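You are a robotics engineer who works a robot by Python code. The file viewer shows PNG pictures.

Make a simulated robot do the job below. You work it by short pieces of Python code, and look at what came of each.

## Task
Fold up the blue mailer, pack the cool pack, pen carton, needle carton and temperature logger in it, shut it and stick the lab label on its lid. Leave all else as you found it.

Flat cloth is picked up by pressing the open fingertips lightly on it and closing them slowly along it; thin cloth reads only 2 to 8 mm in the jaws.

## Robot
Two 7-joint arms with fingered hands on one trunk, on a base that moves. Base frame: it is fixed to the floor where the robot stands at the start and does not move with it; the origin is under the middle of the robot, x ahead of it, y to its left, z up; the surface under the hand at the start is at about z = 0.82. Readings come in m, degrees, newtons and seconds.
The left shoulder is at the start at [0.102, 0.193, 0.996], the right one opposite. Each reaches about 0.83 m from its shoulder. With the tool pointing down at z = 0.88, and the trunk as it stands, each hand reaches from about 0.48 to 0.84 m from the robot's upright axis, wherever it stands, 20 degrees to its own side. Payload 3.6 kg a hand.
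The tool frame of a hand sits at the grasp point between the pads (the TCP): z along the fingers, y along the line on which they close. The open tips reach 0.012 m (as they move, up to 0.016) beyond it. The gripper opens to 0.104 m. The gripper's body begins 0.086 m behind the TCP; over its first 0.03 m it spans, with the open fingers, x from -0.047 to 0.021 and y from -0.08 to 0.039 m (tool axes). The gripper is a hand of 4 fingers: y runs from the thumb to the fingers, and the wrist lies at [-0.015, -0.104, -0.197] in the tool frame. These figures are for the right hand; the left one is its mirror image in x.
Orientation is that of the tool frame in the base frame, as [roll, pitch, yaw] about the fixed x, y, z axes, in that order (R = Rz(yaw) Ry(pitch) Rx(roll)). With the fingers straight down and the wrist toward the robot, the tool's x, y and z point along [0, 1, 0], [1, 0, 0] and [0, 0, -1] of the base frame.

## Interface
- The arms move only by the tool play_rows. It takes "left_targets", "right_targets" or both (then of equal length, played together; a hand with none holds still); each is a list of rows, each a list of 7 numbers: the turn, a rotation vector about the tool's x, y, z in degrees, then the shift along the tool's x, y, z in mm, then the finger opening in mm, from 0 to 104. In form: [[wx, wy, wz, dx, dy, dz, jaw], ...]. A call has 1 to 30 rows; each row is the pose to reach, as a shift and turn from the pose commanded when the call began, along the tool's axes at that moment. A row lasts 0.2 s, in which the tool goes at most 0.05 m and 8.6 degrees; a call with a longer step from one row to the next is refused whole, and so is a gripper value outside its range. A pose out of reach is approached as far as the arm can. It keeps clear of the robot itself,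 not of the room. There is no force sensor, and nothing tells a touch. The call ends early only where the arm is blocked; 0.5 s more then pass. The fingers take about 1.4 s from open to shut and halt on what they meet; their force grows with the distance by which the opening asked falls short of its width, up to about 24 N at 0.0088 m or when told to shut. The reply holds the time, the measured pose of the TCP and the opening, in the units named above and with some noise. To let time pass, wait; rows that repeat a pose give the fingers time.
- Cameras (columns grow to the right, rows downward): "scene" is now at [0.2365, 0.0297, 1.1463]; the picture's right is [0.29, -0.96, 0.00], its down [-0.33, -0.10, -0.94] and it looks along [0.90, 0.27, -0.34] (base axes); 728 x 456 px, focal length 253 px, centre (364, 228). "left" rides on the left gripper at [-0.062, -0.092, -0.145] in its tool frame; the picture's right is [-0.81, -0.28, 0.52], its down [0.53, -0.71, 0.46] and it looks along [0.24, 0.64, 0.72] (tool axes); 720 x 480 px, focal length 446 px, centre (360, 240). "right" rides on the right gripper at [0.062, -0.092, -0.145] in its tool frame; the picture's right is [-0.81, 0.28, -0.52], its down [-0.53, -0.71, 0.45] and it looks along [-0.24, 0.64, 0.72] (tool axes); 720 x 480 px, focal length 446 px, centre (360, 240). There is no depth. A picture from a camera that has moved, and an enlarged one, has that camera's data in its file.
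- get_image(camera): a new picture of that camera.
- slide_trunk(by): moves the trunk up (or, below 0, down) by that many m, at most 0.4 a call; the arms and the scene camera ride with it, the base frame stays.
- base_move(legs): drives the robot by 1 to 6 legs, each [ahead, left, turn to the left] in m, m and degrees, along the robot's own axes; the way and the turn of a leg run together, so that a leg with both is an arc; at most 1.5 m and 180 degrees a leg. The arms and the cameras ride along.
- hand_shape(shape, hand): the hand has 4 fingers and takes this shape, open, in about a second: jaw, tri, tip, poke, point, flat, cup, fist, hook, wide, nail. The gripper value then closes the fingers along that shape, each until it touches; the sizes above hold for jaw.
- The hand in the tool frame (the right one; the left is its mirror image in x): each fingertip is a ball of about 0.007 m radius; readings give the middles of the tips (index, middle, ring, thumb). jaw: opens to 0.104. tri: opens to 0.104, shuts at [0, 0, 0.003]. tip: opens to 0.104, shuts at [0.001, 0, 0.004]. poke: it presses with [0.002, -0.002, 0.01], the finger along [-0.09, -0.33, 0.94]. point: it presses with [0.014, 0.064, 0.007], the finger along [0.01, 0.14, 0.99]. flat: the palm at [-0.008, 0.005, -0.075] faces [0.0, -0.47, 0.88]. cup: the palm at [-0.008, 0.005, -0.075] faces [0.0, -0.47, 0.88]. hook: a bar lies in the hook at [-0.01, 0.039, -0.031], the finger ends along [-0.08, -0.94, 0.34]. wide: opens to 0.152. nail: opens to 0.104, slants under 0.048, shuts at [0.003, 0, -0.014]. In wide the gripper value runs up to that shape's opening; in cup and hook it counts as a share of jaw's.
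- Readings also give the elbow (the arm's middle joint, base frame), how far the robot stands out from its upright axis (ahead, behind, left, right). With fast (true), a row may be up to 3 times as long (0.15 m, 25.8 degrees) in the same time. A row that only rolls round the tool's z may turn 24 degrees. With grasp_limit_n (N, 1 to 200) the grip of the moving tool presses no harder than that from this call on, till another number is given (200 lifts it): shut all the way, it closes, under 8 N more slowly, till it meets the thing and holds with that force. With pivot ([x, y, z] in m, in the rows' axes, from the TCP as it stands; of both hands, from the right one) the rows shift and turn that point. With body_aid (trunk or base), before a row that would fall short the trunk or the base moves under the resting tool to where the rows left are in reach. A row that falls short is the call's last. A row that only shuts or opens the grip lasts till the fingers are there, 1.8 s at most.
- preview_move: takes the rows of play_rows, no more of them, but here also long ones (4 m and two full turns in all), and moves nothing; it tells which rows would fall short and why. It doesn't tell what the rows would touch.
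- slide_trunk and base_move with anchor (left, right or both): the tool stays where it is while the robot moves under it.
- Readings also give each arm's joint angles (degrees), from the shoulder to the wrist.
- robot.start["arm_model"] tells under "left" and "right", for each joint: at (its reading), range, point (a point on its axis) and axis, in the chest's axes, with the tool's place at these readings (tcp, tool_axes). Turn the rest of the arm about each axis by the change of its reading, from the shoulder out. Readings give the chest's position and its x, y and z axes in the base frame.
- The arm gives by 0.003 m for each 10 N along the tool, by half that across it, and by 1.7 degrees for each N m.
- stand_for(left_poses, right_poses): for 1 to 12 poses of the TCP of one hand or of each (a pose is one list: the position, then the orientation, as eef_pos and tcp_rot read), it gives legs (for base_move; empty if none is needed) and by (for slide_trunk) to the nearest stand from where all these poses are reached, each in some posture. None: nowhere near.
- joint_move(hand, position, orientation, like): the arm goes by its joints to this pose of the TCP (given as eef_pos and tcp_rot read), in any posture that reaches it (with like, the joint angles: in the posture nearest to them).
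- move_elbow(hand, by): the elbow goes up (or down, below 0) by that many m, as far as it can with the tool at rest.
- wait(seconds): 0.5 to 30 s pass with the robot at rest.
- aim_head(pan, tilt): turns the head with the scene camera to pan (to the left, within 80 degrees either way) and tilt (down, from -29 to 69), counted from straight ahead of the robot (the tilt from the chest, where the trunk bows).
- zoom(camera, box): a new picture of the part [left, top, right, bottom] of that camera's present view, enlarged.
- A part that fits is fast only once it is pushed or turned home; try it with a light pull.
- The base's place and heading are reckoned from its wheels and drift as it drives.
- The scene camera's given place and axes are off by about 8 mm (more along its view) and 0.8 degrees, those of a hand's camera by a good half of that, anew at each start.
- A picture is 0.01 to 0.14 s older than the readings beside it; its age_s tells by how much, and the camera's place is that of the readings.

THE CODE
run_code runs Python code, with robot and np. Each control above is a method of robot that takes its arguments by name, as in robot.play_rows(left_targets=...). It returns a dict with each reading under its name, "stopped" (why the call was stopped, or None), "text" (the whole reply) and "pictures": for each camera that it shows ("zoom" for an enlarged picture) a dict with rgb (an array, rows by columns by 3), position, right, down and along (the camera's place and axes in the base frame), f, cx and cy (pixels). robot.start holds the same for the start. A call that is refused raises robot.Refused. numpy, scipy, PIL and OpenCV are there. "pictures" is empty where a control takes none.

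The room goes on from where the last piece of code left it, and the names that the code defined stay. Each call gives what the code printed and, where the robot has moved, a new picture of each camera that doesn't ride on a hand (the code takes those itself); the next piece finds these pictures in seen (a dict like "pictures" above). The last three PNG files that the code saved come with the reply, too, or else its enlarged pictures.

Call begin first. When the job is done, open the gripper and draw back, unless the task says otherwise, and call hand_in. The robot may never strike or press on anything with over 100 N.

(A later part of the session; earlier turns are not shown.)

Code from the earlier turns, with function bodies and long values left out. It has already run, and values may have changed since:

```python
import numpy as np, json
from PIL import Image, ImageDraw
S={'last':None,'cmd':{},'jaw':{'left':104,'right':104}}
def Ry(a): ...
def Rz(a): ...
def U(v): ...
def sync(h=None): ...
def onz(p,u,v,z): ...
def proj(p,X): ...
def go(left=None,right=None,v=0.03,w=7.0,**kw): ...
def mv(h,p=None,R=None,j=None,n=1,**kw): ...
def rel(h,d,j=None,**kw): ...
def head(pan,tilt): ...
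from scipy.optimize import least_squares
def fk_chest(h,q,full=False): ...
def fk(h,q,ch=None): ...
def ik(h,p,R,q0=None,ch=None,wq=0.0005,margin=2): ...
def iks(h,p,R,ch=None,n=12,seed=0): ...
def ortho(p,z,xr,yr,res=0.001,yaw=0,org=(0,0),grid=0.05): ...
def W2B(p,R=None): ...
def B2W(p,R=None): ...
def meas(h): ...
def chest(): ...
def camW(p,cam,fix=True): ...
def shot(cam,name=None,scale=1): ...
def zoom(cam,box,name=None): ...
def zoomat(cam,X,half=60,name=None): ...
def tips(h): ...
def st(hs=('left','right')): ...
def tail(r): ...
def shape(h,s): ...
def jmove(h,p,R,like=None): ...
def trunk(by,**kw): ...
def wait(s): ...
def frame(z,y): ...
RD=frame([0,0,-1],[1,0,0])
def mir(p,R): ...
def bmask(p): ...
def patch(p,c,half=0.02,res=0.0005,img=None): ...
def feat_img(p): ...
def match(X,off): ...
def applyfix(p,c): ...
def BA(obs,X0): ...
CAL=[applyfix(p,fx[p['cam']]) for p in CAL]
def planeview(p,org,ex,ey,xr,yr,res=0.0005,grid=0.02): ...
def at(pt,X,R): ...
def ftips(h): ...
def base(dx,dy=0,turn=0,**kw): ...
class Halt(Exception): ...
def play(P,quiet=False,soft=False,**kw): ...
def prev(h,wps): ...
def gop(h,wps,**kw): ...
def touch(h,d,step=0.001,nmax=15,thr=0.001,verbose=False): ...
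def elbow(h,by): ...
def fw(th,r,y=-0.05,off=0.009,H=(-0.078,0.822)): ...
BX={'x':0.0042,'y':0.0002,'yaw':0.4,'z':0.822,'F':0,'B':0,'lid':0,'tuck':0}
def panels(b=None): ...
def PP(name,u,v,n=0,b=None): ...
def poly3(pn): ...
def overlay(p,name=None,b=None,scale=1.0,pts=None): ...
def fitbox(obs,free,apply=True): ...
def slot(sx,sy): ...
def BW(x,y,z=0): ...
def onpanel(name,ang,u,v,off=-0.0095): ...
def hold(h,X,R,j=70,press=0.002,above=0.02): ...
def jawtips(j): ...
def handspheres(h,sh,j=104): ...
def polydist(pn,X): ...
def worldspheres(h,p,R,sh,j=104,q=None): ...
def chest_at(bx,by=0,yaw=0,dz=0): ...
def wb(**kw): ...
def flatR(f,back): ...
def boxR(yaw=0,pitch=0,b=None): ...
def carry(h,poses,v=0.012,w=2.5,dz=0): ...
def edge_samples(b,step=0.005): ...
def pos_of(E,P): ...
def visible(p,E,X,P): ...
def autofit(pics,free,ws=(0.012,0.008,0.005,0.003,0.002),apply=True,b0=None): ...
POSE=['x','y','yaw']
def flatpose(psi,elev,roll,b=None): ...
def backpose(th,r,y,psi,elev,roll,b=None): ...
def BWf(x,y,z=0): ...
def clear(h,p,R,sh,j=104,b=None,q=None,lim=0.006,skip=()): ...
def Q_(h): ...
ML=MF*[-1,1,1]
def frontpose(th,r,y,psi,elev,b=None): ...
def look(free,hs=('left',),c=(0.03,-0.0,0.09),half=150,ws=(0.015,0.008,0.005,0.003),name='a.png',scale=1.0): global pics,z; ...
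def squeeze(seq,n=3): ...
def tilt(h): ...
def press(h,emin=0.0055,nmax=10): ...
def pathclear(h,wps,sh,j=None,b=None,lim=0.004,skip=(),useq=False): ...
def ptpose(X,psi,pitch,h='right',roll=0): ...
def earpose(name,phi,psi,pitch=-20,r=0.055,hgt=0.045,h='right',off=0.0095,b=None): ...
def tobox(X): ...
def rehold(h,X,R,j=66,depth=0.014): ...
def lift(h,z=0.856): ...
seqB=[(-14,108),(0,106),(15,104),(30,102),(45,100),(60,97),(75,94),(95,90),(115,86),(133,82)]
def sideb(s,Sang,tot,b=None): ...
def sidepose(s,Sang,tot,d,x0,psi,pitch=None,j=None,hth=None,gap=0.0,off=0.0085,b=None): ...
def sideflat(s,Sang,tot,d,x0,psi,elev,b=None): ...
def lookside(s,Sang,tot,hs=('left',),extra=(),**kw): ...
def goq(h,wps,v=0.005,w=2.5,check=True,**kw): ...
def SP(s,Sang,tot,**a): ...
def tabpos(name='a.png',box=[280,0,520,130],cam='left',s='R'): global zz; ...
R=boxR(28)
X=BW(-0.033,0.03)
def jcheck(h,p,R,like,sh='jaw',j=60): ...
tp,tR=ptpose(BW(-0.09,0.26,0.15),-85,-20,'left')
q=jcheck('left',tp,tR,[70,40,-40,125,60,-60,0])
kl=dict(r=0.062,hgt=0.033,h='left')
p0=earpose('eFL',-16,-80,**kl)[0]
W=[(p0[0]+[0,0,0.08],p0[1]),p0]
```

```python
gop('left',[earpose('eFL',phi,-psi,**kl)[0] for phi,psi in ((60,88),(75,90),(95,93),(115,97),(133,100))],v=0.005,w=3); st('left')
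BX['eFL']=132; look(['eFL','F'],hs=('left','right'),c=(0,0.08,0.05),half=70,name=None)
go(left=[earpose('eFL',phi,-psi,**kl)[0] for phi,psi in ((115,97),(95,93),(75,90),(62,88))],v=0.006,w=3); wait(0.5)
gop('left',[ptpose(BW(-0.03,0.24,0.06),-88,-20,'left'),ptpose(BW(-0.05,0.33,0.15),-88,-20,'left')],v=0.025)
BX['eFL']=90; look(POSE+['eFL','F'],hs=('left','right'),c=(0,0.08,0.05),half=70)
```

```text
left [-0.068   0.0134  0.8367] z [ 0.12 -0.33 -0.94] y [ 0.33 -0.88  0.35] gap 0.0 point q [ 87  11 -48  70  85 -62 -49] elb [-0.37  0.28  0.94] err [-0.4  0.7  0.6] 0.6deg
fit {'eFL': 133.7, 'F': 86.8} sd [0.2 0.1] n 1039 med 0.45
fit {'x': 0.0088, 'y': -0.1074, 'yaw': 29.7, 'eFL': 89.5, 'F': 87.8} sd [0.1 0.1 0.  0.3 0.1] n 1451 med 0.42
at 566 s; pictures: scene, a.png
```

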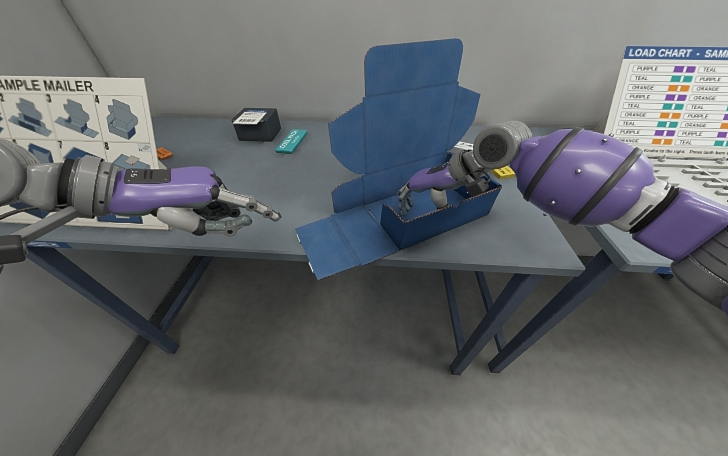

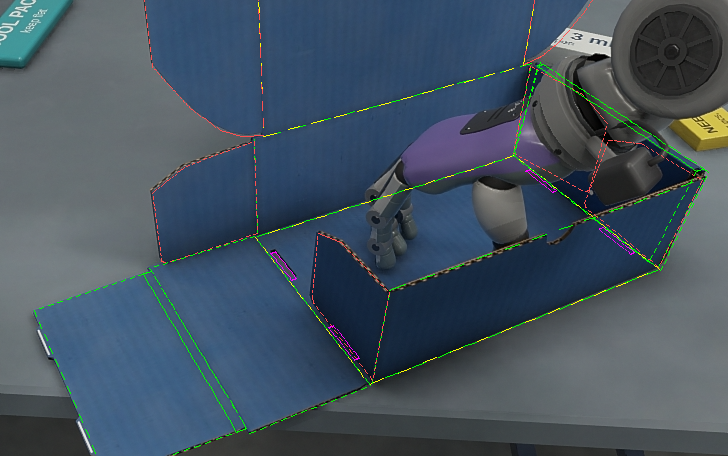

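```python
lift('right'); go(right=[(BW(0.0,0.0,0.03),boxR(25),60)],v=0.01)
base(0.055,0.0,-12,anchor='right'); head(-2,45); st()
look(POSE+['F','B'],hs=('left','right'),c=(0,0.05,0.05),half=90,name=None,ws=(0.008,0.005,0.003))
R=boxR(25)
go(right=[(BW(0.016,-0.003,0.03),R,60)],v=0.006); rehold('right',BW(0.016,-0.003),R,60,depth=0.014)
look(POSE+['B'],hs=('right',),c=(0,0.05,0.05),half=90,name=None,ws=(0.006,0.003))
p0=earpose('eBL',-18,-108,**kl)[0]; Q=Rz(BX['yaw'])
W=[(p0[0]+Q@[0.0,0.07,0.05],p0[1]),(p0[0]+Q@[0,0.04,0],p0[1]),p0]
print(pathclear('left',W,'point',lim=0.008,useq=True)); 
gop('left',W,v=0.02)
gop('left',[earpose('eBL',phi,-psi,**kl)[0] for phi,psi in seqB[1:5]],v=0.005,w=3); st()
BX['eBL']=44; look(POSE+['eBL','B'],hs=('left','right'),c=(0.03,0.1,0.05),half=70)
```

```text
base at [-0.6023 -0.012 ] 1.299999999999999  None
head [-1.9, 44.9] 
left [-0.1245  0.1219  0.9498] z [ 0.11 -0.32 -0.94] y [ 0.32 -0.88  0.34] gap 0.0 point q [ 75  55 -29 115 100 -66 -29] elb [-0.38  0.44  0.98] err [-0.1  0.   0.1] 0.0deg
right [ 0.0083 -0.1073  0.8514] z [-0. -0. -1.] y [ 0.58  0.82 -0.  ] gap 0.0611 jaw q [101  39 -67  85  81 -61 -14] elb [-0.27 -0.38  1.02] err [-0.  -0.2  0. ] 0.0deg
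fit {'x': 0.0086, 'y': -0.1073, 'yaw': 29.8, 'F': 87.9, 'B': 86.6} sd [0.1 0.1 0.  0.1 0. ] n 1381 med 0.28
right [ 0.0258 -0.1005  0.8336] z [ 0.01  0.   -1.  ] y [0.58 0.81 0.01] gap 0.0593 jaw q [100  35 -66  79  81 -60 -17] elb [-0.26 -0.35  1.01] err [ 1.9  1.5 13.6] 0.6deg
fit {'x': 0.0088, 'y': -0.1072, 'yaw': 29.8, 'B': 86.2} sd [0.1 0.1 0.  0.2] n 821 med 0.26
{}
left [-0.0443  0.125   0.8354] z [ 0.12 -0.32 -0.94] y [ 0.32 -0.88  0.34] gap 0.0 point q [ 73  42 -35  89  96 -64 -51] elb [-0.35  0.38  0.94] err [-1.6 -0.4 -0.3] 0.3deg
right [ 0.0246 -0.1006  0.8351] z [ 0.01  0.   -1.  ] y [0.58 0.81 0.01] gap 0.0595 jaw q [100  36 -66  79  80 -60 -17] elb [-0.26 -0.36  1.01] err [ 0.6  1.4 15.1] 0.7deg
fit {'x': 0.0084, 'y': -0.107, 'yaw': 30.0, 'eBL': 44.9, 'B': 86.8} sd [0.1 0.1 0.  0.2 0.1] n 1070 med 0.44
at 583 s; pictures: scene, a.png
```

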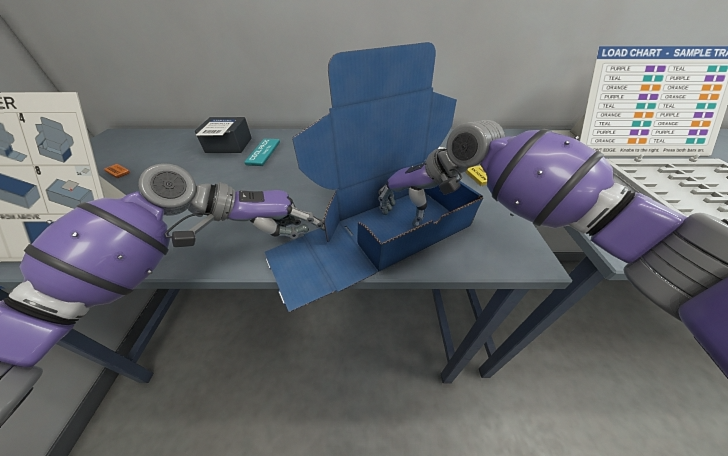

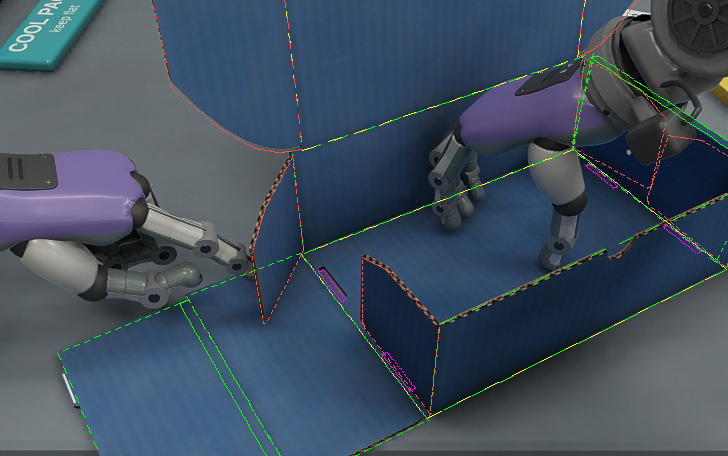

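```python
gop('left',[earpose('eBL',phi,-psi,**kl)[0] for phi,psi in ((60,97),(75,94),(95,90),(115,86),(134,83))],v=0.005,w=3); st('left')
BX['eBL']=133; look(['eBL','B'],hs=('left','right'),c=(0.03,0.08,0.05),half=70,name=None)
go(left=[earpose('eBL',phi,-psi,**kl)[0] for phi,psi in ((115,86),(95,90),(75,94),(62,96))],v=0.006,w=3); wait(0.5)
gop('left',[ptpose(BW(0.02,0.22,0.05),-92,-20,'left'),ptpose(BW(-0.01,0.3,0.12),-85,-20,'left')],v=0.02)
BX['eBL']=90; look(POSE+['eBL','eFL','B','F','lid','DL'],hs=('left','right'),c=(0,0.1,0.06),half=80)
```

```text
left [-0.0314  0.0386  0.8378] z [ 0.21 -0.27 -0.94] y [ 0.56 -0.75  0.35] gap 0.0963 point q [ 72  35 -41 102  64 -53 -14] elb [-0.34  0.35  0.91] err [-1.1  0.1  1.6] 0.3deg
fit {'eBL': 131.4, 'B': 86.2} sd [0.2 0.1] n 992 med 0.35
fit {'x': 0.0095, 'y': -0.1071, 'yaw': 29.9, 'eBL': 87.9, 'eFL': 89.1, 'B': 86.8, 'F': 87.6, 'lid': -1.4, 'DL': 0.7} sd [0.1 0.1 0.  0.2 0.3 0.  0.1 0.1 0.7] n 1480 med 0.31
at 595 s; pictures: scene, a.png
```

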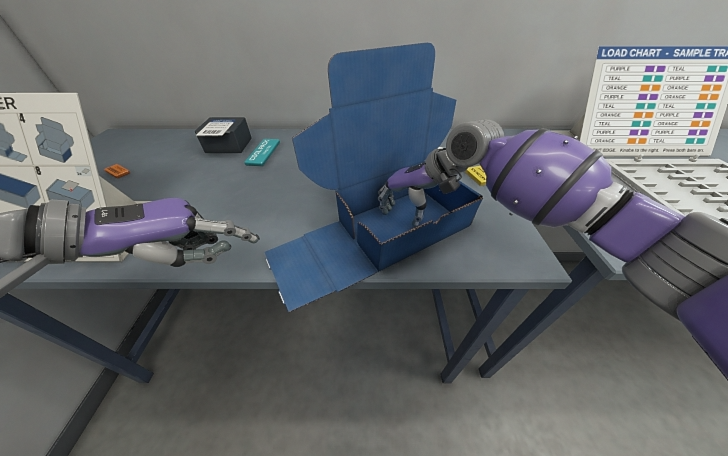

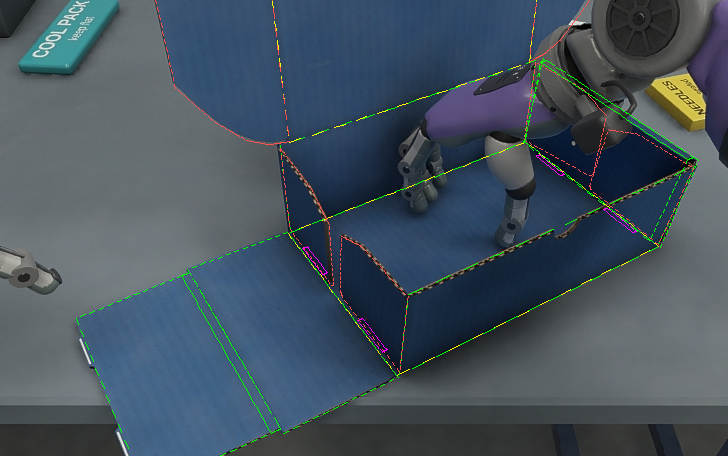

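```python
lift('right'); go(right=[(BW(-0.015,-0.03,0.03),boxR(35),62)],v=0.01)
base(-0.06,-0.008,11,anchor='right'); head(-10,45)
shape('left','flat'); mv('left',j=104)
look(POSE+['B','F'],hs=('right',),c=(0,0.1,0.05),half=90,name=None,ws=(0.008,0.005,0.003))
go(right=[(BW(-0.024,-0.03,0.03),boxR(35),62)],v=0.01); rehold('right',BW(-0.024,-0.03),boxR(35),62,depth=0.015)
print(PP('IL',0.0805,0.076)); st('left')
Re=flatR(Rz(-22)@Ry(16)@[1,0,0],[0,0,1])
gop('left',[(at(ML,[-0.15,0.19,0.9],Rz(-15)@Re),Rz(-15)@Re)]); st('left')
if B2W(S['last']['left_elbow'])[0][2]>0.92: elbow('left',-0.1); sync('left')
W=[(at(ML,[-0.18,0.175,0.85],Re),Re),(at(ML,[-0.182,0.172,0.796],Re),Re),(at(ML,[-0.164,0.1,0.796],Re),Re)]
SEQ1L=[(8,3,0.06,-0.045,52,-14),(16,5,0.058,-0.04,60,-14),(26,8,0.056,-0.03,70,-12),(40,11,0.055,-0.015,82,-10),(55,15,0.055,-0.005,90,-10),(72,20,0.055,0,90,-12),(88,26,0.055,0,90,-14),(90,45,0.055,0,90,-18),(90,65,0.055,0,90,-24),(90,80,0.055,0,90,-30)]
W1=[sideflat('L',*a)[0] for a in SEQ1L]
print(pathclear('left',W,'flat',lim=0.006)); print(prev('left',W)); print(prev('left',W+W1)); print(W1[0][0]+W1[0][1]@ML)
```

```text
base at [-0.6652 -0.0243] 11.9  None
head [-10.0, 44.9] 
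left flat [[-0.0116, 0.0932, -0.0207], [0.0116, 0.1017, -0.0149], [0.0318, 0.0931, -0.0189], [-0.0432, 0.0553, -0.0467]] 0.0002 
fit {'x': 0.0093, 'y': -0.108, 'yaw': 29.8, 'B': 86.0, 'F': 87.8} sd [0.1 0.1 0.  0.2 0.1] n 912 med 0.37
right [ 0.0069 -0.146   0.8332] z [ 0.01 -0.   -1.  ] y [0.43 0.9  0.  ] gap 0.0608 jaw q [ 96  48 -59  70  93 -64 -40] elb [-0.29 -0.36  1.02] err [ 3.6 -0.  14.2] 0.6deg
[-0.2034  0.1108  0.8238]
left [-0.2812  0.2684  0.9222] z [ 0.25 -0.24 -0.94] y [ 0.68 -0.65  0.34] gap 0.0958 flat q [ 34  91  -9 127 117 -31 -37] elb [-0.66  0.49  1.11] err [-3.  -0.1  2.4] 0.1deg
left [-0.2297  0.2352  0.8397] z [ 0.32 -0.24 -0.92] y [ 0.73 -0.55  0.4 ] gap 0.0958 flat q [ 44  64 -24 123  78 -36 -17] elb [-0.63  0.46  0.97] err [-1.7  0.5  1.1] 0.2deg
elbow [-0.62  0.38  0.86] 
{'IL:index': (4, 16), 'IL:middle': (2, 18), 'table:middletip': (5, 18)}
[8 rows] every row is in reach
[25 rows] every row is in reach
[-0.1662  0.1082  0.837 ]
at 609 s; pictures: scene, 920_zoom.png
```

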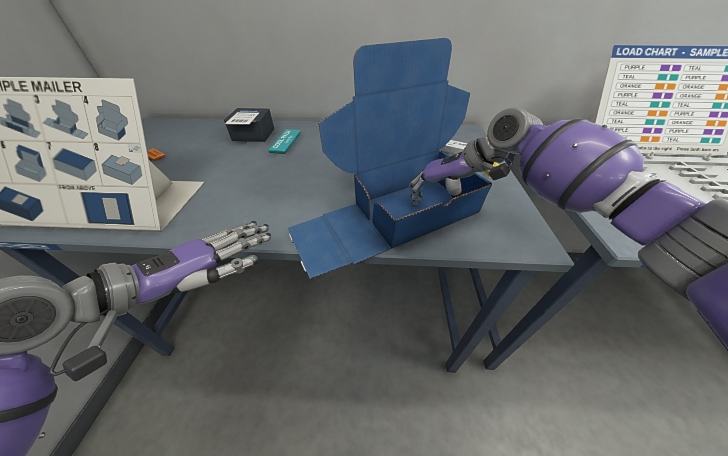

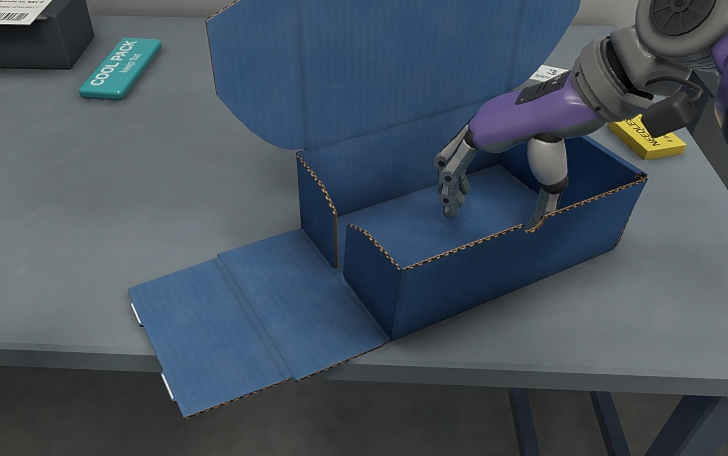

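```python
go(left=W,v=0.012); st('left')
go(left=[(at(ML,[-0.164,0.1,0.83],Re),Re)],v=0.005)
go(left=W1[:6],v=0.007,w=3); st()
lookside('L',73,16,hs=('right',),half=85,extra=['lid']); print(tobox(PP('SL',0.085,-0.083)),tobox(PP('DL',0.016,-0.004)))
```

```text
left [-0.2503  0.1219  0.7372] z [ 0.38 -0.15 -0.91] y [ 0.85 -0.34  0.41] gap 0.0958 flat q [ 18  14 -14 128  25 -51 -16] elb [-0.69  0.24  0.8 ] err [ 0.7 -1.2  2.6] 0.3deg
left [-0.1196  0.0959  0.8988] z [ 0.23 -0.4  -0.88] y [ 0.44 -0.77  0.47] gap 0.0 flat q [ 70  21 -22  97  77 -72 -38] elb [-0.45  0.32  0.89] err [ 1.4 -1.5  1.7] 0.1deg
right [ 0.0068 -0.1459  0.8331] z [ 0.01  0.01 -1.  ] y [0.43 0.9  0.01] gap 0.06 jaw q [ 96  48 -58  70  93 -64 -40] elb [-0.29 -0.36  1.02] err [ 3.5  0.1 14.1] 0.6deg
fit {'x': 0.0079, 'y': -0.108, 'yaw': 30.0, 'SL': 73.3, 'IL': 7.6, 'F': 87.5, 'B': 85.9, 'lid': -1.0} sd [0.1 0.1 0.  0.1 0.1 0.1 0.1 0.3] n 721 med 0.22
total 15.6
[0.083  0.1479 0.0814] [0.0876 0.13   0.0868]
at 622 s; pictures: scene, a.png
```

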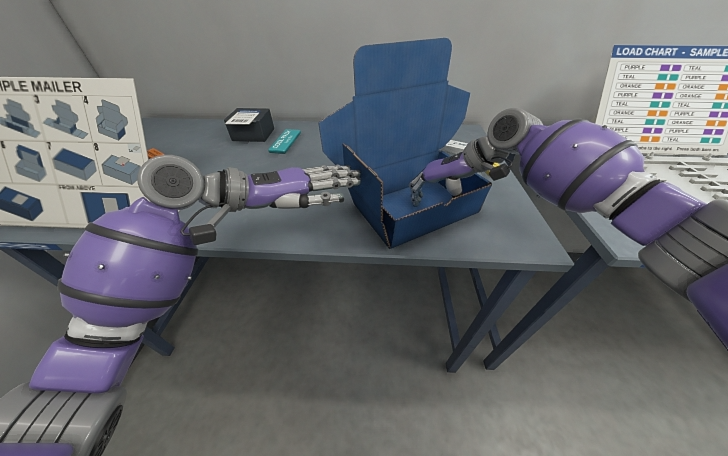

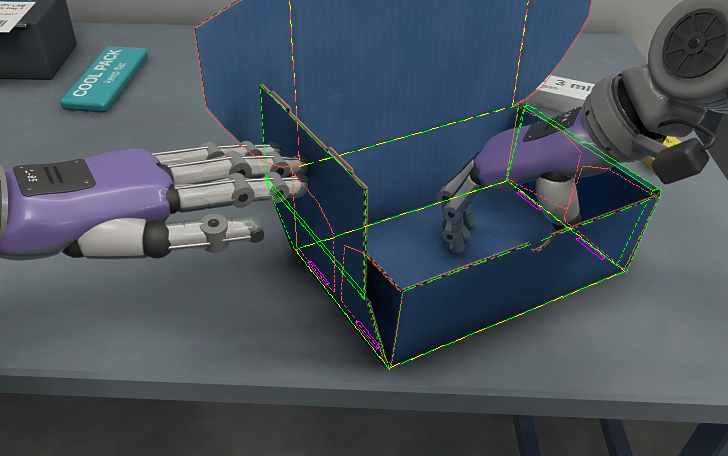

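```python
go(left=W1[6:8],v=0.006,w=3); lookside('L',90,41,hs=('right',),name=None)
assert abs(BX['SL']-90)<4
go(left=W1[8:10],v=0.006,w=3); lookside('L',90,73,hs=('right',),name='b.png')
Wb=[sideflat('L',*a)[0] for a in ((88,62,0.055,0,90,-24),(84,46,0.055,0,90,-18),(72,38,0.055,0,90,-14),(58,28,0.055,0,90,-12),(45,20,0.055,0,90,-12))]
go(left=Wb,v=0.008,w=3)
rel('left',Rz(BX['yaw'])@[0,0.04,0.04]); shape('left','jaw'); mv('left',j=60)
lookside('L',60.5,34,hs=('right',),half=85); st()
```

```text
fit {'x': 0.0073, 'y': -0.107, 'yaw': 29.9, 'SL': 89.2, 'IL': 17.6, 'F': 87.2, 'B': 86.3} sd [0.1 0.1 0.  0.1 0.5 0.1 0.2] n 703 med 0.37
total 38.1
fit {'x': 0.0071, 'y': -0.1069, 'yaw': 29.9, 'SL': 89.7, 'IL': 33.6, 'F': 87.3, 'B': 86.3} sd [0.1 0.1 0.  0.2 0.3 0.1 0.2] n 692 med 0.39
total 70.1
left jaw [[-0.0063, 0.0624, 0.001], [0.0108, 0.0626, 0.0041], [0.0279, 0.065, -0.0014], [-0.0092, -0.0528, 0.0043]] 0.0969 
fit {'x': 0.0081, 'y': -0.1082, 'yaw': 29.9, 'SL': 60.8, 'IL': 15.9, 'F': 87.5, 'B': 85.8} sd [0.1 0.1 0.  0.1 0.1 0.1 0.1] n 750 med 0.19
total 32.9
left [-0.1724  0.1854  0.9087] z [ 0.23 -0.4  -0.88] y [ 0.44 -0.77  0.47] gap 0.0593 jaw q [ 64  36 -15 104  91 -73 -41] elb [-0.5   0.38  0.9 ] err [ 1.4 -0.4  2.9] 0.3deg
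right [ 0.0068 -0.1459  0.8331] z [ 0.01  0.01 -1.  ] y [0.43 0.9  0.01] gap 0.0601 jaw q [ 96  48 -58  70  93 -64 -40] elb [-0.29 -0.36  1.02] err [ 3.5  0.1 14.1] 0.6deg
at 634 s; pictures: scene, b.png, a.png
```

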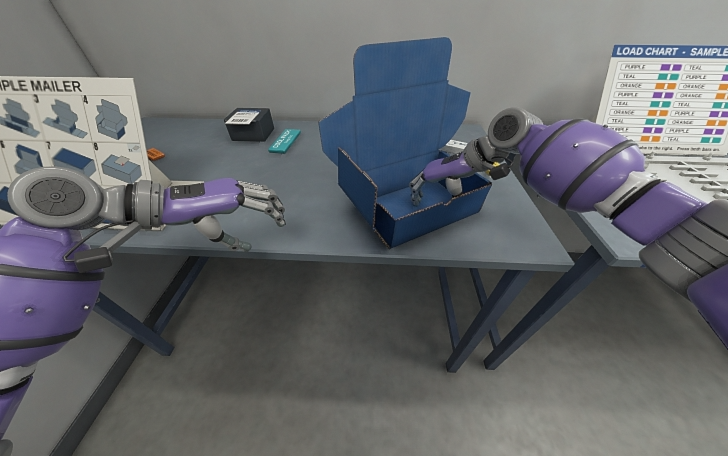

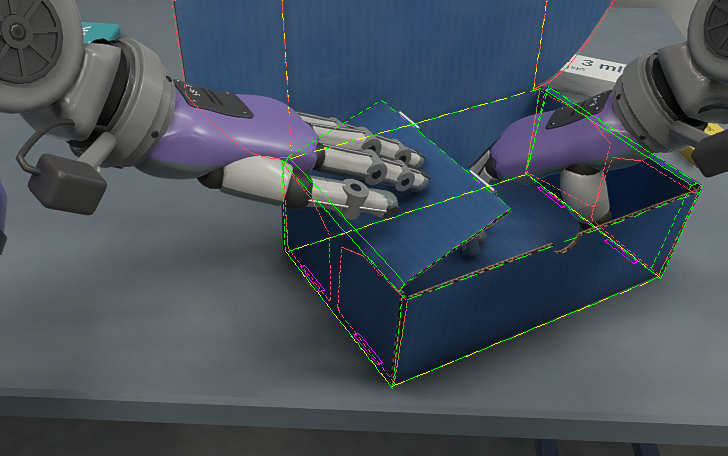

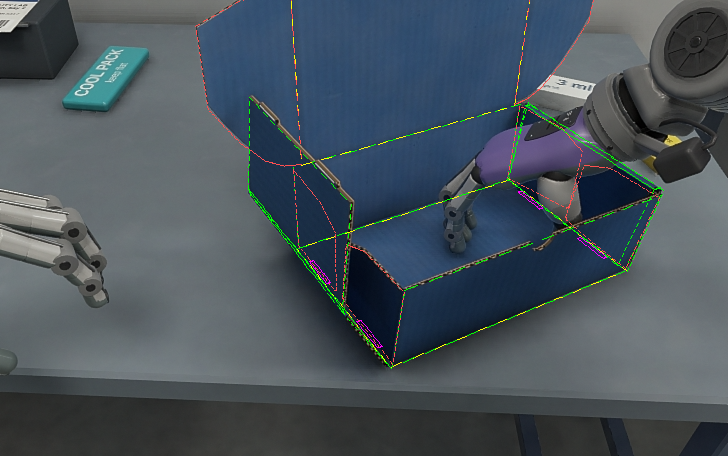

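```python
W2=[SP('L',52,28,pitch=-36,j=60),SP('L',62,34,pitch=-36,j=60),SP('L',76,40,pitch=-36,j=60),SP('L',89,48,pitch=-38,j=64),SP('L',90,68,hth=0.068,gap=0.007),SP('L',90,88,hth=0.065,gap=0.001)]
print(pathclear('left',W2[:1],'jaw',lim=0.004))
goq('left',W2[:1],v=0.015,w=4); goq('left',W2[1:]); st('left')
lookside('L',90,82,hs=('right',),name=None); print(tobox(tips('left')))
assert abs(BX['SL']-90)<4 and BX['F']<90.5
W3=[SP('L',90,100,hth=0.063),SP('L',90,115,hth=0.058),SP('L',90,132,hth=0.052)]
goq('left',W3); st('left')
lookside('L',90,126,hs=('right',)); print(tobox(tips('left'))); overlay(pics[1],'b.png')
```

```text
{}
left [-0.0487 -0.0251  0.9111] z [ 0.23 -0.4  -0.89] y [ 0.45 -0.77  0.46] gap 0.0597 jaw q [ 87   9 -42  78  74 -57 -32] elb [-0.37  0.26  0.94] err [ 0.4 -0.1  3. ] 0.4deg
fit {'x': 0.0072, 'y': -0.1068, 'yaw': 29.9, 'SL': 91.8, 'IL': 40.9, 'F': 87.2, 'B': 86.1} sd [0.1 0.1 0.  0.1 0.1 0.1 0.2] n 703 med 0.37
total 81.9
[[-0.0131  0.0648  0.1019]
 [ 0.0039  0.0631  0.1039]
 [ 0.0195  0.0642  0.1071]
 [-0.0078  0.1304  0.0697]]
left [-0.0501 -0.0219  0.8825] z [ 0.04 -0.08 -1.  ] y [ 0.5  -0.86  0.09] gap 0.0454 jaw q [ 98   3 -51  66  67 -71 -24] elb [-0.34  0.23  0.99] err [0.4 0.5 1.9] 0.4deg
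fit {'x': 0.0066, 'y': -0.106, 'yaw': 30.0, 'SL': 89.2, 'IL': 62.8, 'F': 87.2, 'B': 86.0} sd [0.1 0.1 0.  0.1 0.2 0.1 0.2] n 639 med 0.32
total 125.8
[[-0.013   0.0716  0.0597]
 [ 0.0039  0.0699  0.0597]
 [ 0.0211  0.0756  0.0625]
 [-0.0071  0.1306  0.0551]]
at 647 s; pictures: scene, a.png, b.png
```

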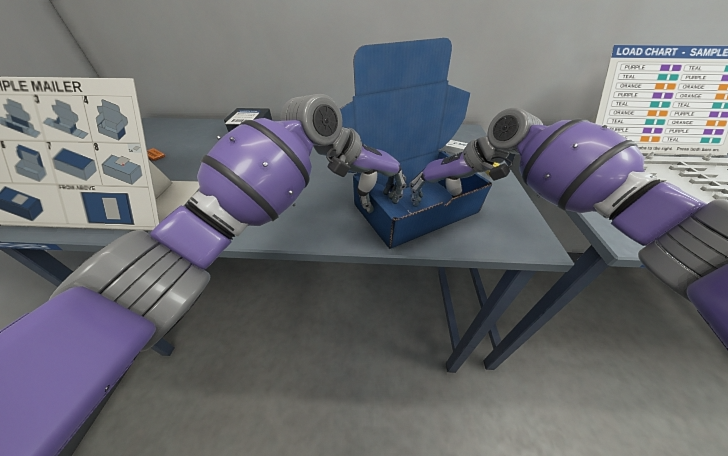

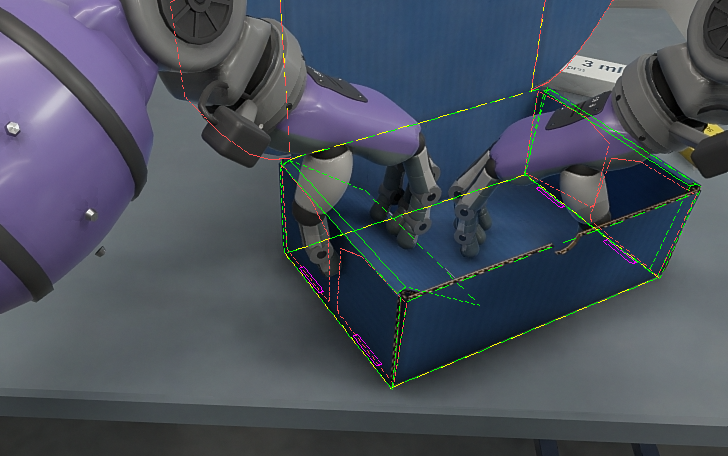

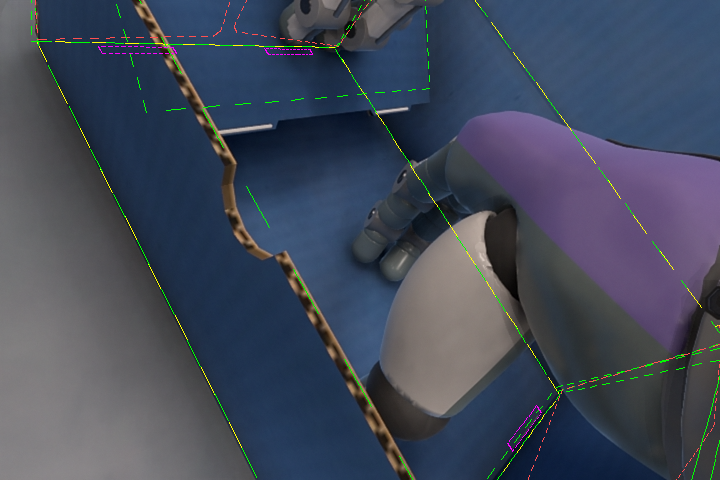

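```python
goq('left',[SP('L',90,150,d=0.055,hth=0.042),SP('L',90,163,d=0.055,hth=0.037)],v=0.003); wait(0.5); st('left')
pf,Rf,_=SP('L',90,180,d=0.05,hth=0.036)
pf[2]=meas('left')[0][2]+0.002
mv('left',pf,Rf,0,n=3); wait(0.5); st('left')
for i in range(5):
    if S['last']['left_finger_gap']<0.0095: break
    rel('left',[0,0,0.003],j=0); wait(0.5); st('left')
zoom('right',[170,10,370,110],'a.png')
```

```text
left [-0.0556 -0.0143  0.8668] z [-0.01  0.02 -1.  ] y [ 0.51 -0.86 -0.02] gap 0.0257 jaw q [ 99   2 -54  63  66 -74 -24] elb [-0.33  0.22  1.  ] err [ 1.  -1.7  4.4] 0.5deg
left [-0.0605 -0.0089  0.8667] z [-0.02  0.03 -1.  ] y [ 0.5  -0.87 -0.04] gap 0.02 jaw q [ 99   2 -54  64  66 -76 -23] elb [-0.33  0.23  1.  ] err [-0.  -3.  -2.1] 0.4deg
left [-0.0597 -0.0054  0.8696] z [-0.03  0.03 -1.  ] y [ 0.5  -0.86 -0.04] gap 0.0124 jaw q [100   2 -54  64  66 -76 -23] elb [-0.33  0.23  1.  ] err [ 0.8  0.5 -2.2] 0.4deg
left [-0.0599 -0.0064  0.8719] z [-0.02  0.03 -1.  ] y [ 0.5  -0.86 -0.04] gap 0.0076 jaw q [100   2 -54  64  66 -77 -23] elb [-0.33  0.23  1.  ] err [ 0.6 -0.5 -2.9] 0.3deg
at 654 s; pictures: scene, a.png
```

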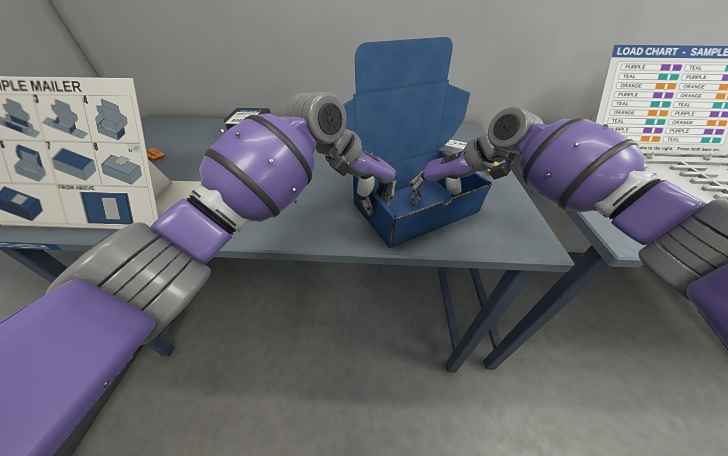

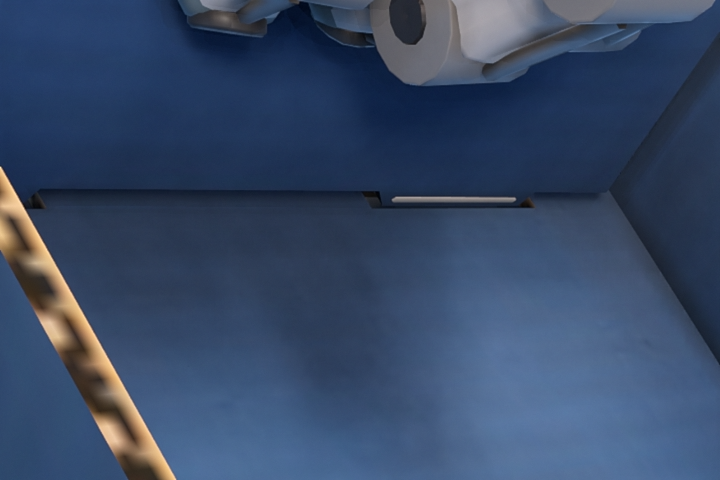

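```python
rel('left',[0,0,-0.009],j=0,v=0.002); wait(0.5); rel('left',[0,0,0.005],j=0,v=0.002)
mv('left',j=36); wait(1.0); zoom('right',[170,10,370,110],'a.png')
rel('left',[0,0,0.075],v=0.015)
lookside('L',89,180,hs=('right',),name=None,ws=(0.006,0.003)); BX.update(sideb('L',89,180))
R=boxR(-90,0); j=30; pt=np.array([0.003,j/2000+0.007,0.004])
Xt=BW(-0.003,0.1215,0.086+0.007)
gop('left',[(at(pt,Xt+[0,0,0.03],R),R,j),(at(pt,Xt+[0,0,0.006],R),R,j)],v=0.015)
e=Xt[:2]-tips('left')[:2].mean(0)[:2]; rel('left',[e[0],e[1],0])
rel('left',[0,0,-0.018],v=0.003); wait(0.5); st('left'); print(tobox(tips('left')))
rel('left',[0,0,0.06],v=0.01); wait(0.5)
zoom('right',[170,10,370,110],'b.png')
```

```text
fit {'x': 0.0076, 'y': -0.1053, 'yaw': 30.1, 'SL': 88.5, 'IL': 86.2, 'F': 86.4, 'B': 86.2} sd [0.1 0.1 0.  0.1 0.3 0.1 0.2] n 677 med 0.22
total 176.2
left [-0.0689  0.0143  0.9167] z [ 0.01 -0.02 -1.  ] y [ 0.5  -0.86  0.02] gap 0.0306 jaw q [101   7 -50  72  69 -79 -21] elb [-0.33  0.26  1.01] err [ 0.4 -1.6  9.7] 1.2deg
[[-0.0128  0.1209  0.0906]
 [ 0.0055  0.12    0.0925]
 [ 0.0204  0.1197  0.095 ]
 [-0.0068  0.1652  0.0919]]
at 667 s; pictures: scene, a.png, b.png
```

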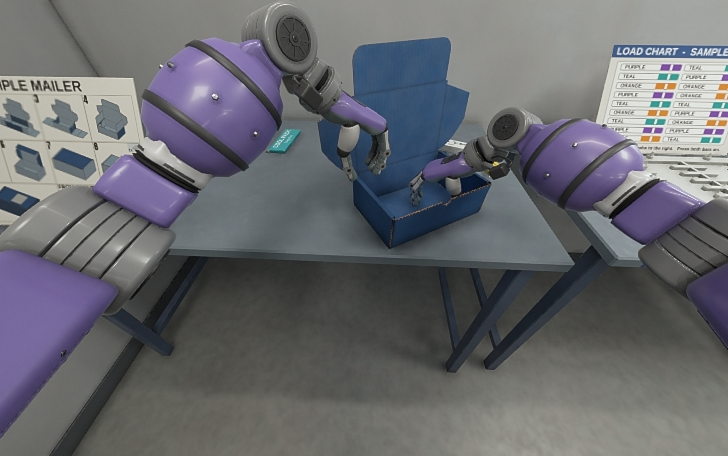

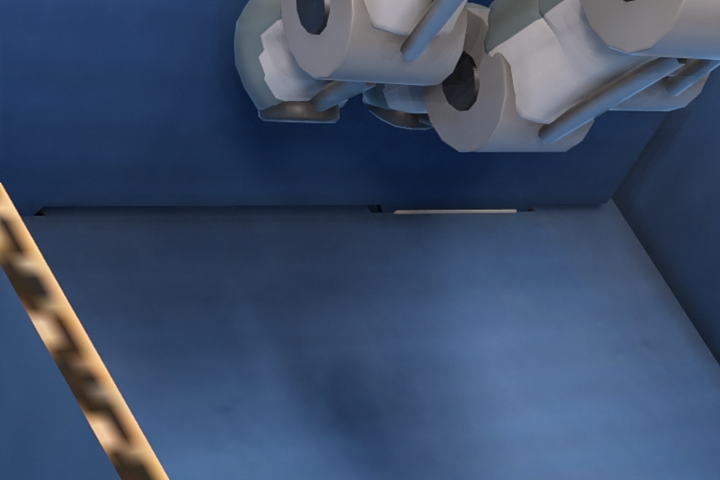

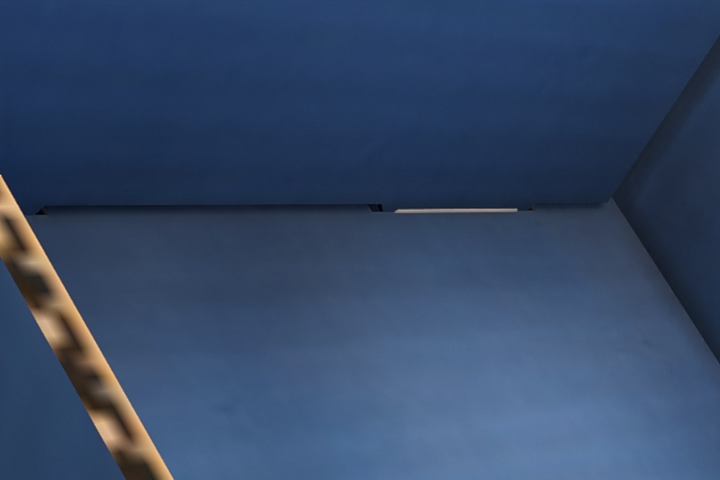

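```python
gop('left',[([-0.14,0.2,1.02],Rz(-30)@Ry(-15)@RD,60)])
lift('right'); go(right=[(BW(-0.012,-0.03,0.04),None,50),(BW(-0.012,-0.03,0.125),None,50)],v=0.015)
R=boxR(0,-8); X=PP('F',0.058,0.035,-0.001)
W=[(X+[-0.0,0,0.07],R,40),(X,R,40)]
print(pathclear('right',W,'jaw')); gop('right',W,v=0.02); mv('right',j=0,grasp_limit_n=12)
carry('right',[(0.005,-0.04,15),(0.0,0.03,-1)],v=0.012,w=2.5,dz=0.001)
mv('right',j=40,grasp_limit_n=200); rel('right',[0,0,0.08],v=0.02)
gop('right',[([-0.14,-0.22,1.02],Rz(15)@Ry(-15)@RD,60)])
base(0.07,0.0,-12); head(0,42); st()
look(POSE,hs=(),c=(0,0.0,0.07),half=110,ws=(0.025,0.015,0.008,0.005,0.003),name=None)
look(POSE+['F','B','lid'],hs=('left','right'),c=(0,0.0,0.07),half=110,ws=(0.005,0.003),name=None)
zp=zoomat('scene',[0.29,-0.28,0.83],38,'a.png'); zc=zoomat('scene',[0.37,0.38,0.84],38,'b.png')
```

```text
{}
base at [-0.5909 -0.0191] 0.09999999999999964  None
head [0.0, 42.0] 
left [-0.0333  0.0992  1.0201] z [ 0.19 -0.17 -0.97] y [ 0.73 -0.64  0.26] gap 0.0585 jaw q [ 91  41 -31 112  68 -80   9] elb [-0.3   0.37  1.  ] err [ 0.1 -0.1  0.1] 0.0deg
right [-0.1173 -0.3114  1.0189] z [ 0.26  0.02 -0.97] y [0.96 0.06 0.26] gap 0.0587 jaw q [ 92  90 -41 135  66 -65  48] elb [-0.48 -0.52  1.12] err [-0.1 -0.1  0.1] 0.0deg
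fit {'x': -0.0016, 'y': 0.0179, 'yaw': -9.1} sd [0.1 0.1 0. ] n 623 med 0.13
fit {'x': -0.0021, 'y': 0.018, 'yaw': -9.2, 'F': 86.8, 'B': 86.3, 'lid': -1.0} sd [0.1 0.1 0.  0.1 0.1 0.1] n 1182 med 0.31
at 688 s; pictures: scene, a.png, b.png
```

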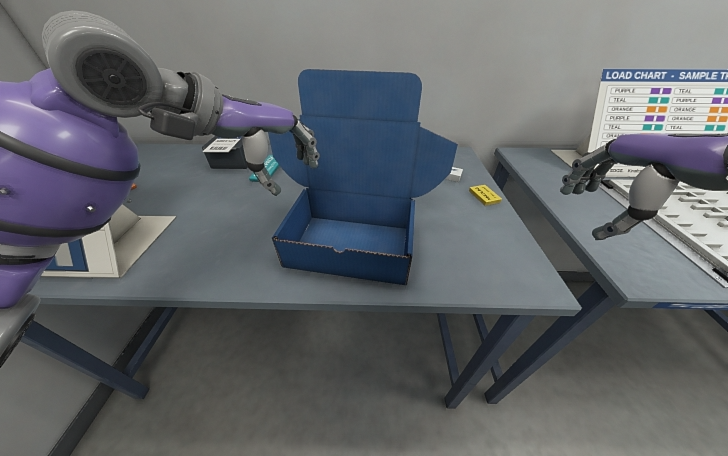

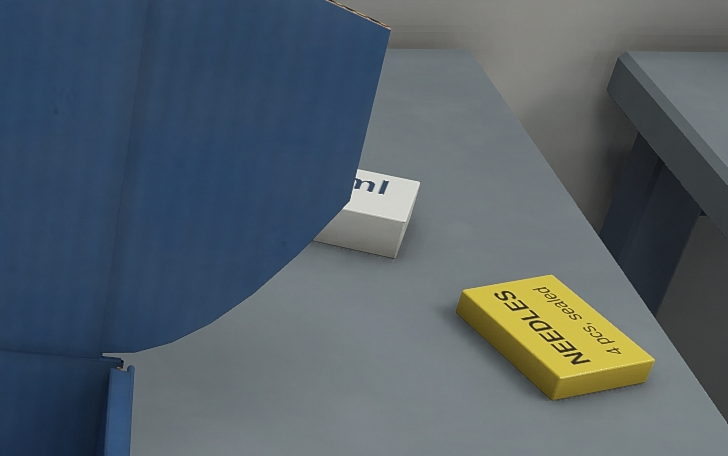

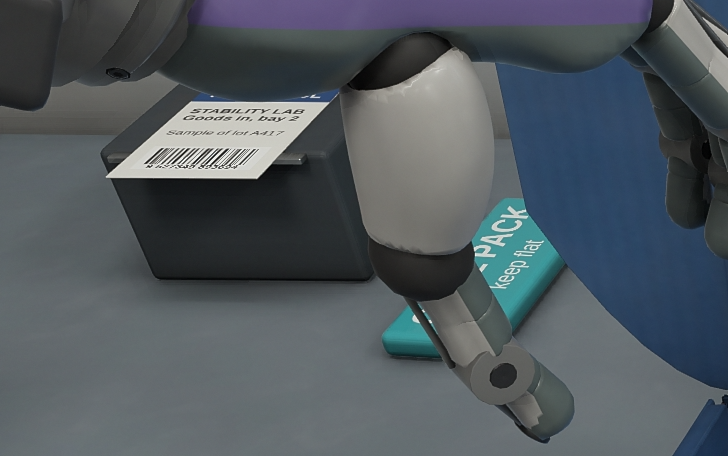

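```python
ZT=0.821
def cub(c,sx,sy,top):
    return np.array([c[0],c[1],ZT])+Rz(c[2])@[sx*c[3]/2,sy*c[4]/2,c[5]*top]
def fitcub(obs,c0,fix=()):
    def f(c):
        return np.concatenate([proj(p,cub(c,*k))-np.array(uv) for p,k,uv in obs]+[[(c[i]-c0[i])*1e5 for i in fix]])
    s=least_squares(f,c0,x_scale=[.01,.01,3,.01,.01,.01]); print(s.x.round(4),'res',np.abs(s.fun).max().round(1)); return s.x
def drawcub(p,cs,name,scale=1):
    im=Image.fromarray(np.asarray(p['rgb']).astype(np.uint8)); im=im.resize((int(im.width*scale),int(im.height*scale)),Image.LANCZOS); d=ImageDraw.Draw(im)
    for c in cs:
        for t in (0,1):
            uv=[tuple(proj(p,cub(c,a,b,t))*scale) for a,b in ((-1,-1),(1,-1),(1,1),(-1,1),(-1,-1))]; d.line(uv,fill=(255,0,255) if t else (255,255,0))
    if name: im.save(name)
    return im
IT={}
IT['needle']=fitcub([(zp,(1,1,1),(463,290)),(zp,(1,-1,1),(552,275)),(zp,(-1,-1,1),(655,360)),(zp,(-1,1,1),(558,378)),(zp,(1,1,0),(456,313)),(zp,(-1,1,0),(553,400)),(zp,(-1,-1,0),(646,383))],[0.21,-0.35,15,0.07,0.05,0.015])
c=CAL[1]
IT['pen']=fitcub([(c,(1,1,1),(323,54)),(c,(-1,1,1),(299,59)),(c,(1,-1,1),(402,151)),(c,(-1,-1,1),(382,164)),(c,(-1,1,0),(293,72)),(c,(-1,-1,0),(373,173)),(zp,(1,-1,1),(420,182)),(zp,(-1,-1,1),(406,222)),(zp,(-1,-1,0),(395,258))],[0.33,-0.23,-23,0.04,0.16,0.028])
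c=CAL[0]
IT['cool']=fitcub([(c,(1,-1,1),(328,96)),(c,(1,1,1),(295,117)),(c,(-1,-1,1),(348,171)),(c,(-1,-1,0),(350,179)),(zc,(-1,1,1),(381,336)),(zc,(-1,1,0),(386,358))],[0.35,0.31,-4,0.16,0.055,0.013])
a=drawcub(CAL[1],[IT['pen'],IT['needle']],None,2).crop((500,60,940,560)); b_=drawcub(CAL[9],[IT['cool']],None,2).crop((600,150,1040,650)); c_=drawcub(CAL[7],[IT['cool']],None,2).crop((200,460,640,960))
Image.fromarray(np.hstack([np.asarray(x) for x in (a,b_,c_)])).save('a.png')
print(onz(CAL[2],124,186,0.83),onz(CAL[13],118,160,0.83))
```

```text
[ 0.201  -0.3442 16.9548  0.074   0.0494  0.0122] res 2.0
[  0.332   -0.2254 -24.1189   0.0448   0.1677   0.0213] res 2.9
[ 0.3424  0.3053 -6.1373  0.1537  0.0515  0.0124] res 3.5
[0.2286 0.6966 0.83  ] [0.0174 0.5385 0.83  ]
at 688 s; pictures: a.png
```

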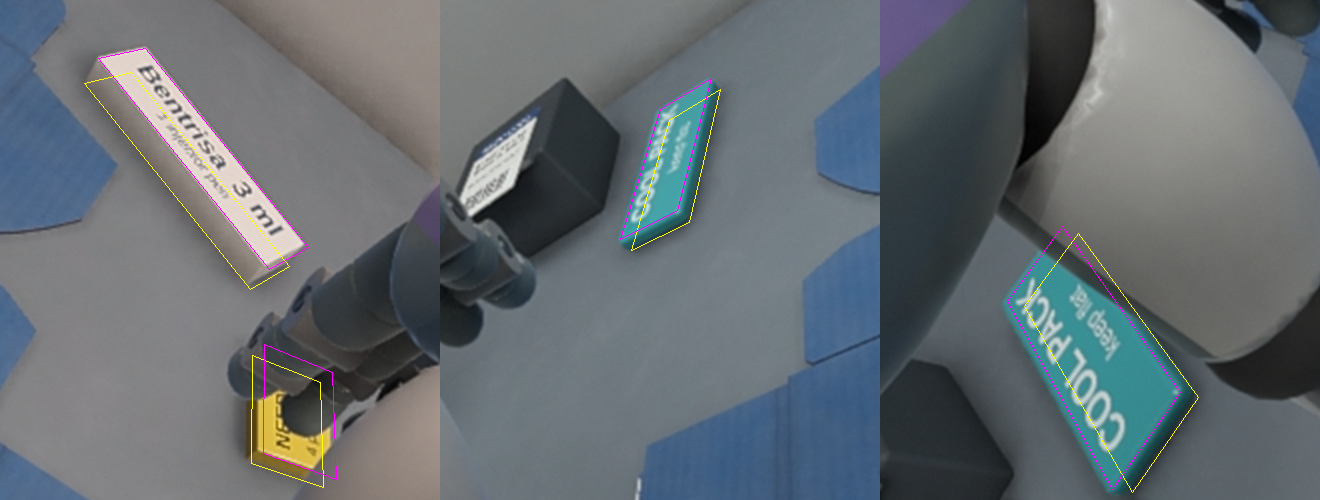

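```python
gop('left',[([-0.12,0.22,1.02],Rz(-30)@Ry(-15)@RD,60)])
head(0,69); pd=shot('scene'); print(pd['position'])
R=Rz(130)@Ry(-40)@RD
print(prev('right',[([-0.2,-0.2,1.0],Rz(70)@Ry(-20)@RD),([-0.2,-0.15,1.0],Rz(115)@Ry(-25)@RD)]))
```

```text
head [0.0, 68.8] 
[-0.4233 -0.0171  1.19  ]
[17 rows] every row is in reach
at 692 s; pictures: scene
```

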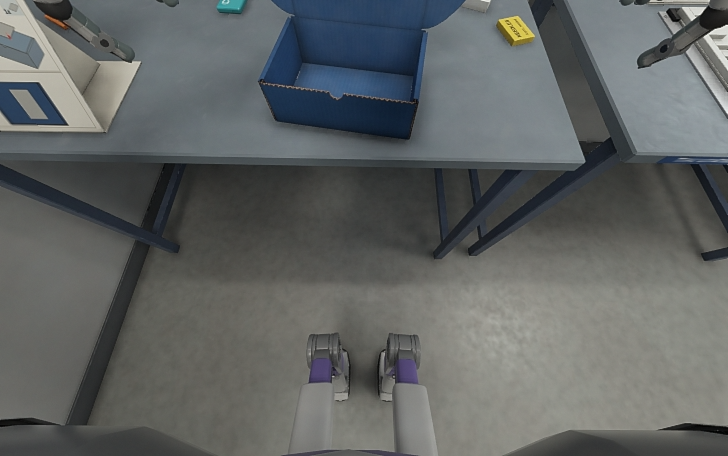

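```python
print(IT, BX)
head(0,40); p=shot('scene','a.png',2)
print([k for k in S['last']]); print(S['last']['text'])
```

```text
{'needle': array([ 0.201 , -0.3442, 16.9548,  0.074 ,  0.0494,  0.0122]), 'pen': array([  0.332 ,  -0.2254, -24.1189,   0.0448,   0.1677,   0.0213]), 'cool': array([ 0.3424,  0.3053, -6.1373,  0.1537,  0.0515,  0.0124])} {'x': np.float64(-0.002121749393716923), 'y': np.float64(0.017963592031917247), 'yaw': np.float64(-9.152634207206416), 'z': 0.822, 'F': np.float64(86.76011871755597), 'B': np.float64(86.27982941714656), 'lid': np.float64(-1.0196030301335428), 'tuck': 0, 'eFL': np.float64(89.1467244068749), 'eBL': np.float64(87.93972378400666), 'SL': 89, 'TL': 90.0, 'IL': 90.0, 'DL': np.float64(0.6588640059364799), 'eFR': np.float64(90.82884894873936), 'eBR': np.float64(82.20540380178896), 'SR': np.float64(87.87443250828137), 'TR': 90.0, 'IR': 90.0, 'DR': np.float64(2.1859706942428883), 'pitch': 0, 'roll': 0}
head [0.0, 40.1] 
['stopped', 'text', 'time_s', 'left_eef_pos', 'left_tcp_rot', 'left_finger_gap', 'left_shape', 'left_fingertips', 'left_joint angles', 'left_elbow', 'right_eef_pos', 'right_tcp_rot', 'right_finger_gap', 'right_shape', 'right_fingertips', 'right_joint angles', 'right_elbow', 'trunk travel left (down, up)', 'robot x, y, heading', 'stands out', 'chest position', 'chest axes', 'head pan, tilt', 'pictures']
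time_s: 693.0
left_eef_pos: [0.2493, 0.3686, 1.0225]
left_tcp_rot: [165.3, 0.2, 74.2]
left_finger_gap: 0.0585
left_shape: jaw
left_fingertips: [[-0.0056, 0.0374, 0.0037], [0.0109, 0.0368, 0.0044], [0.0267, 0.0364, 0.0001], [0.0002, -0.0383, 0.0033]]
left_joint angles: [65.2, 69.5, -5.5, 129.4, 80.8, -72.9, 14.9]
left_elbow: [-0.111, 0.5294, 1.0286]
right_eef_pos: [0.3868, -0.1479, 1.0189]
right_tcp_rot: [165.0, -0.2, 107.8]
right_finger_gap: 0.0587
right_shape: jaw
right_fingertips: [[0.005, 0.0371, 0.0043], [-0.0111, 0.0372, 0.0032], [-0.0273, 0.0363, 0.0], [0.0002, -0.0367, 0.0028]]
right_joint angles: [91.6, 90.2, -41.4, 135.2, 66.0, -64.9, 48.2]
right_elbow: [0.087, -0.4418, 1.1166]
trunk travel left (down, up): [-0.337, 0.199]
robot x, y, heading: [-0.1443, 0.0176, 14.5]
stands out: [0.534, 0.277, 0.561, 0.571]
chest position: [-0.084, 0.0348, 1.1169]
chest axes: [[0.8164, 0.2176, -0.5349], [-0.2576, 0.9663, 0.0], [0.5169, 0.1378, 0.8449]]
head pan, tilt: [0.0, 40.1]
at 693 s; pictures: scene, a.png
```

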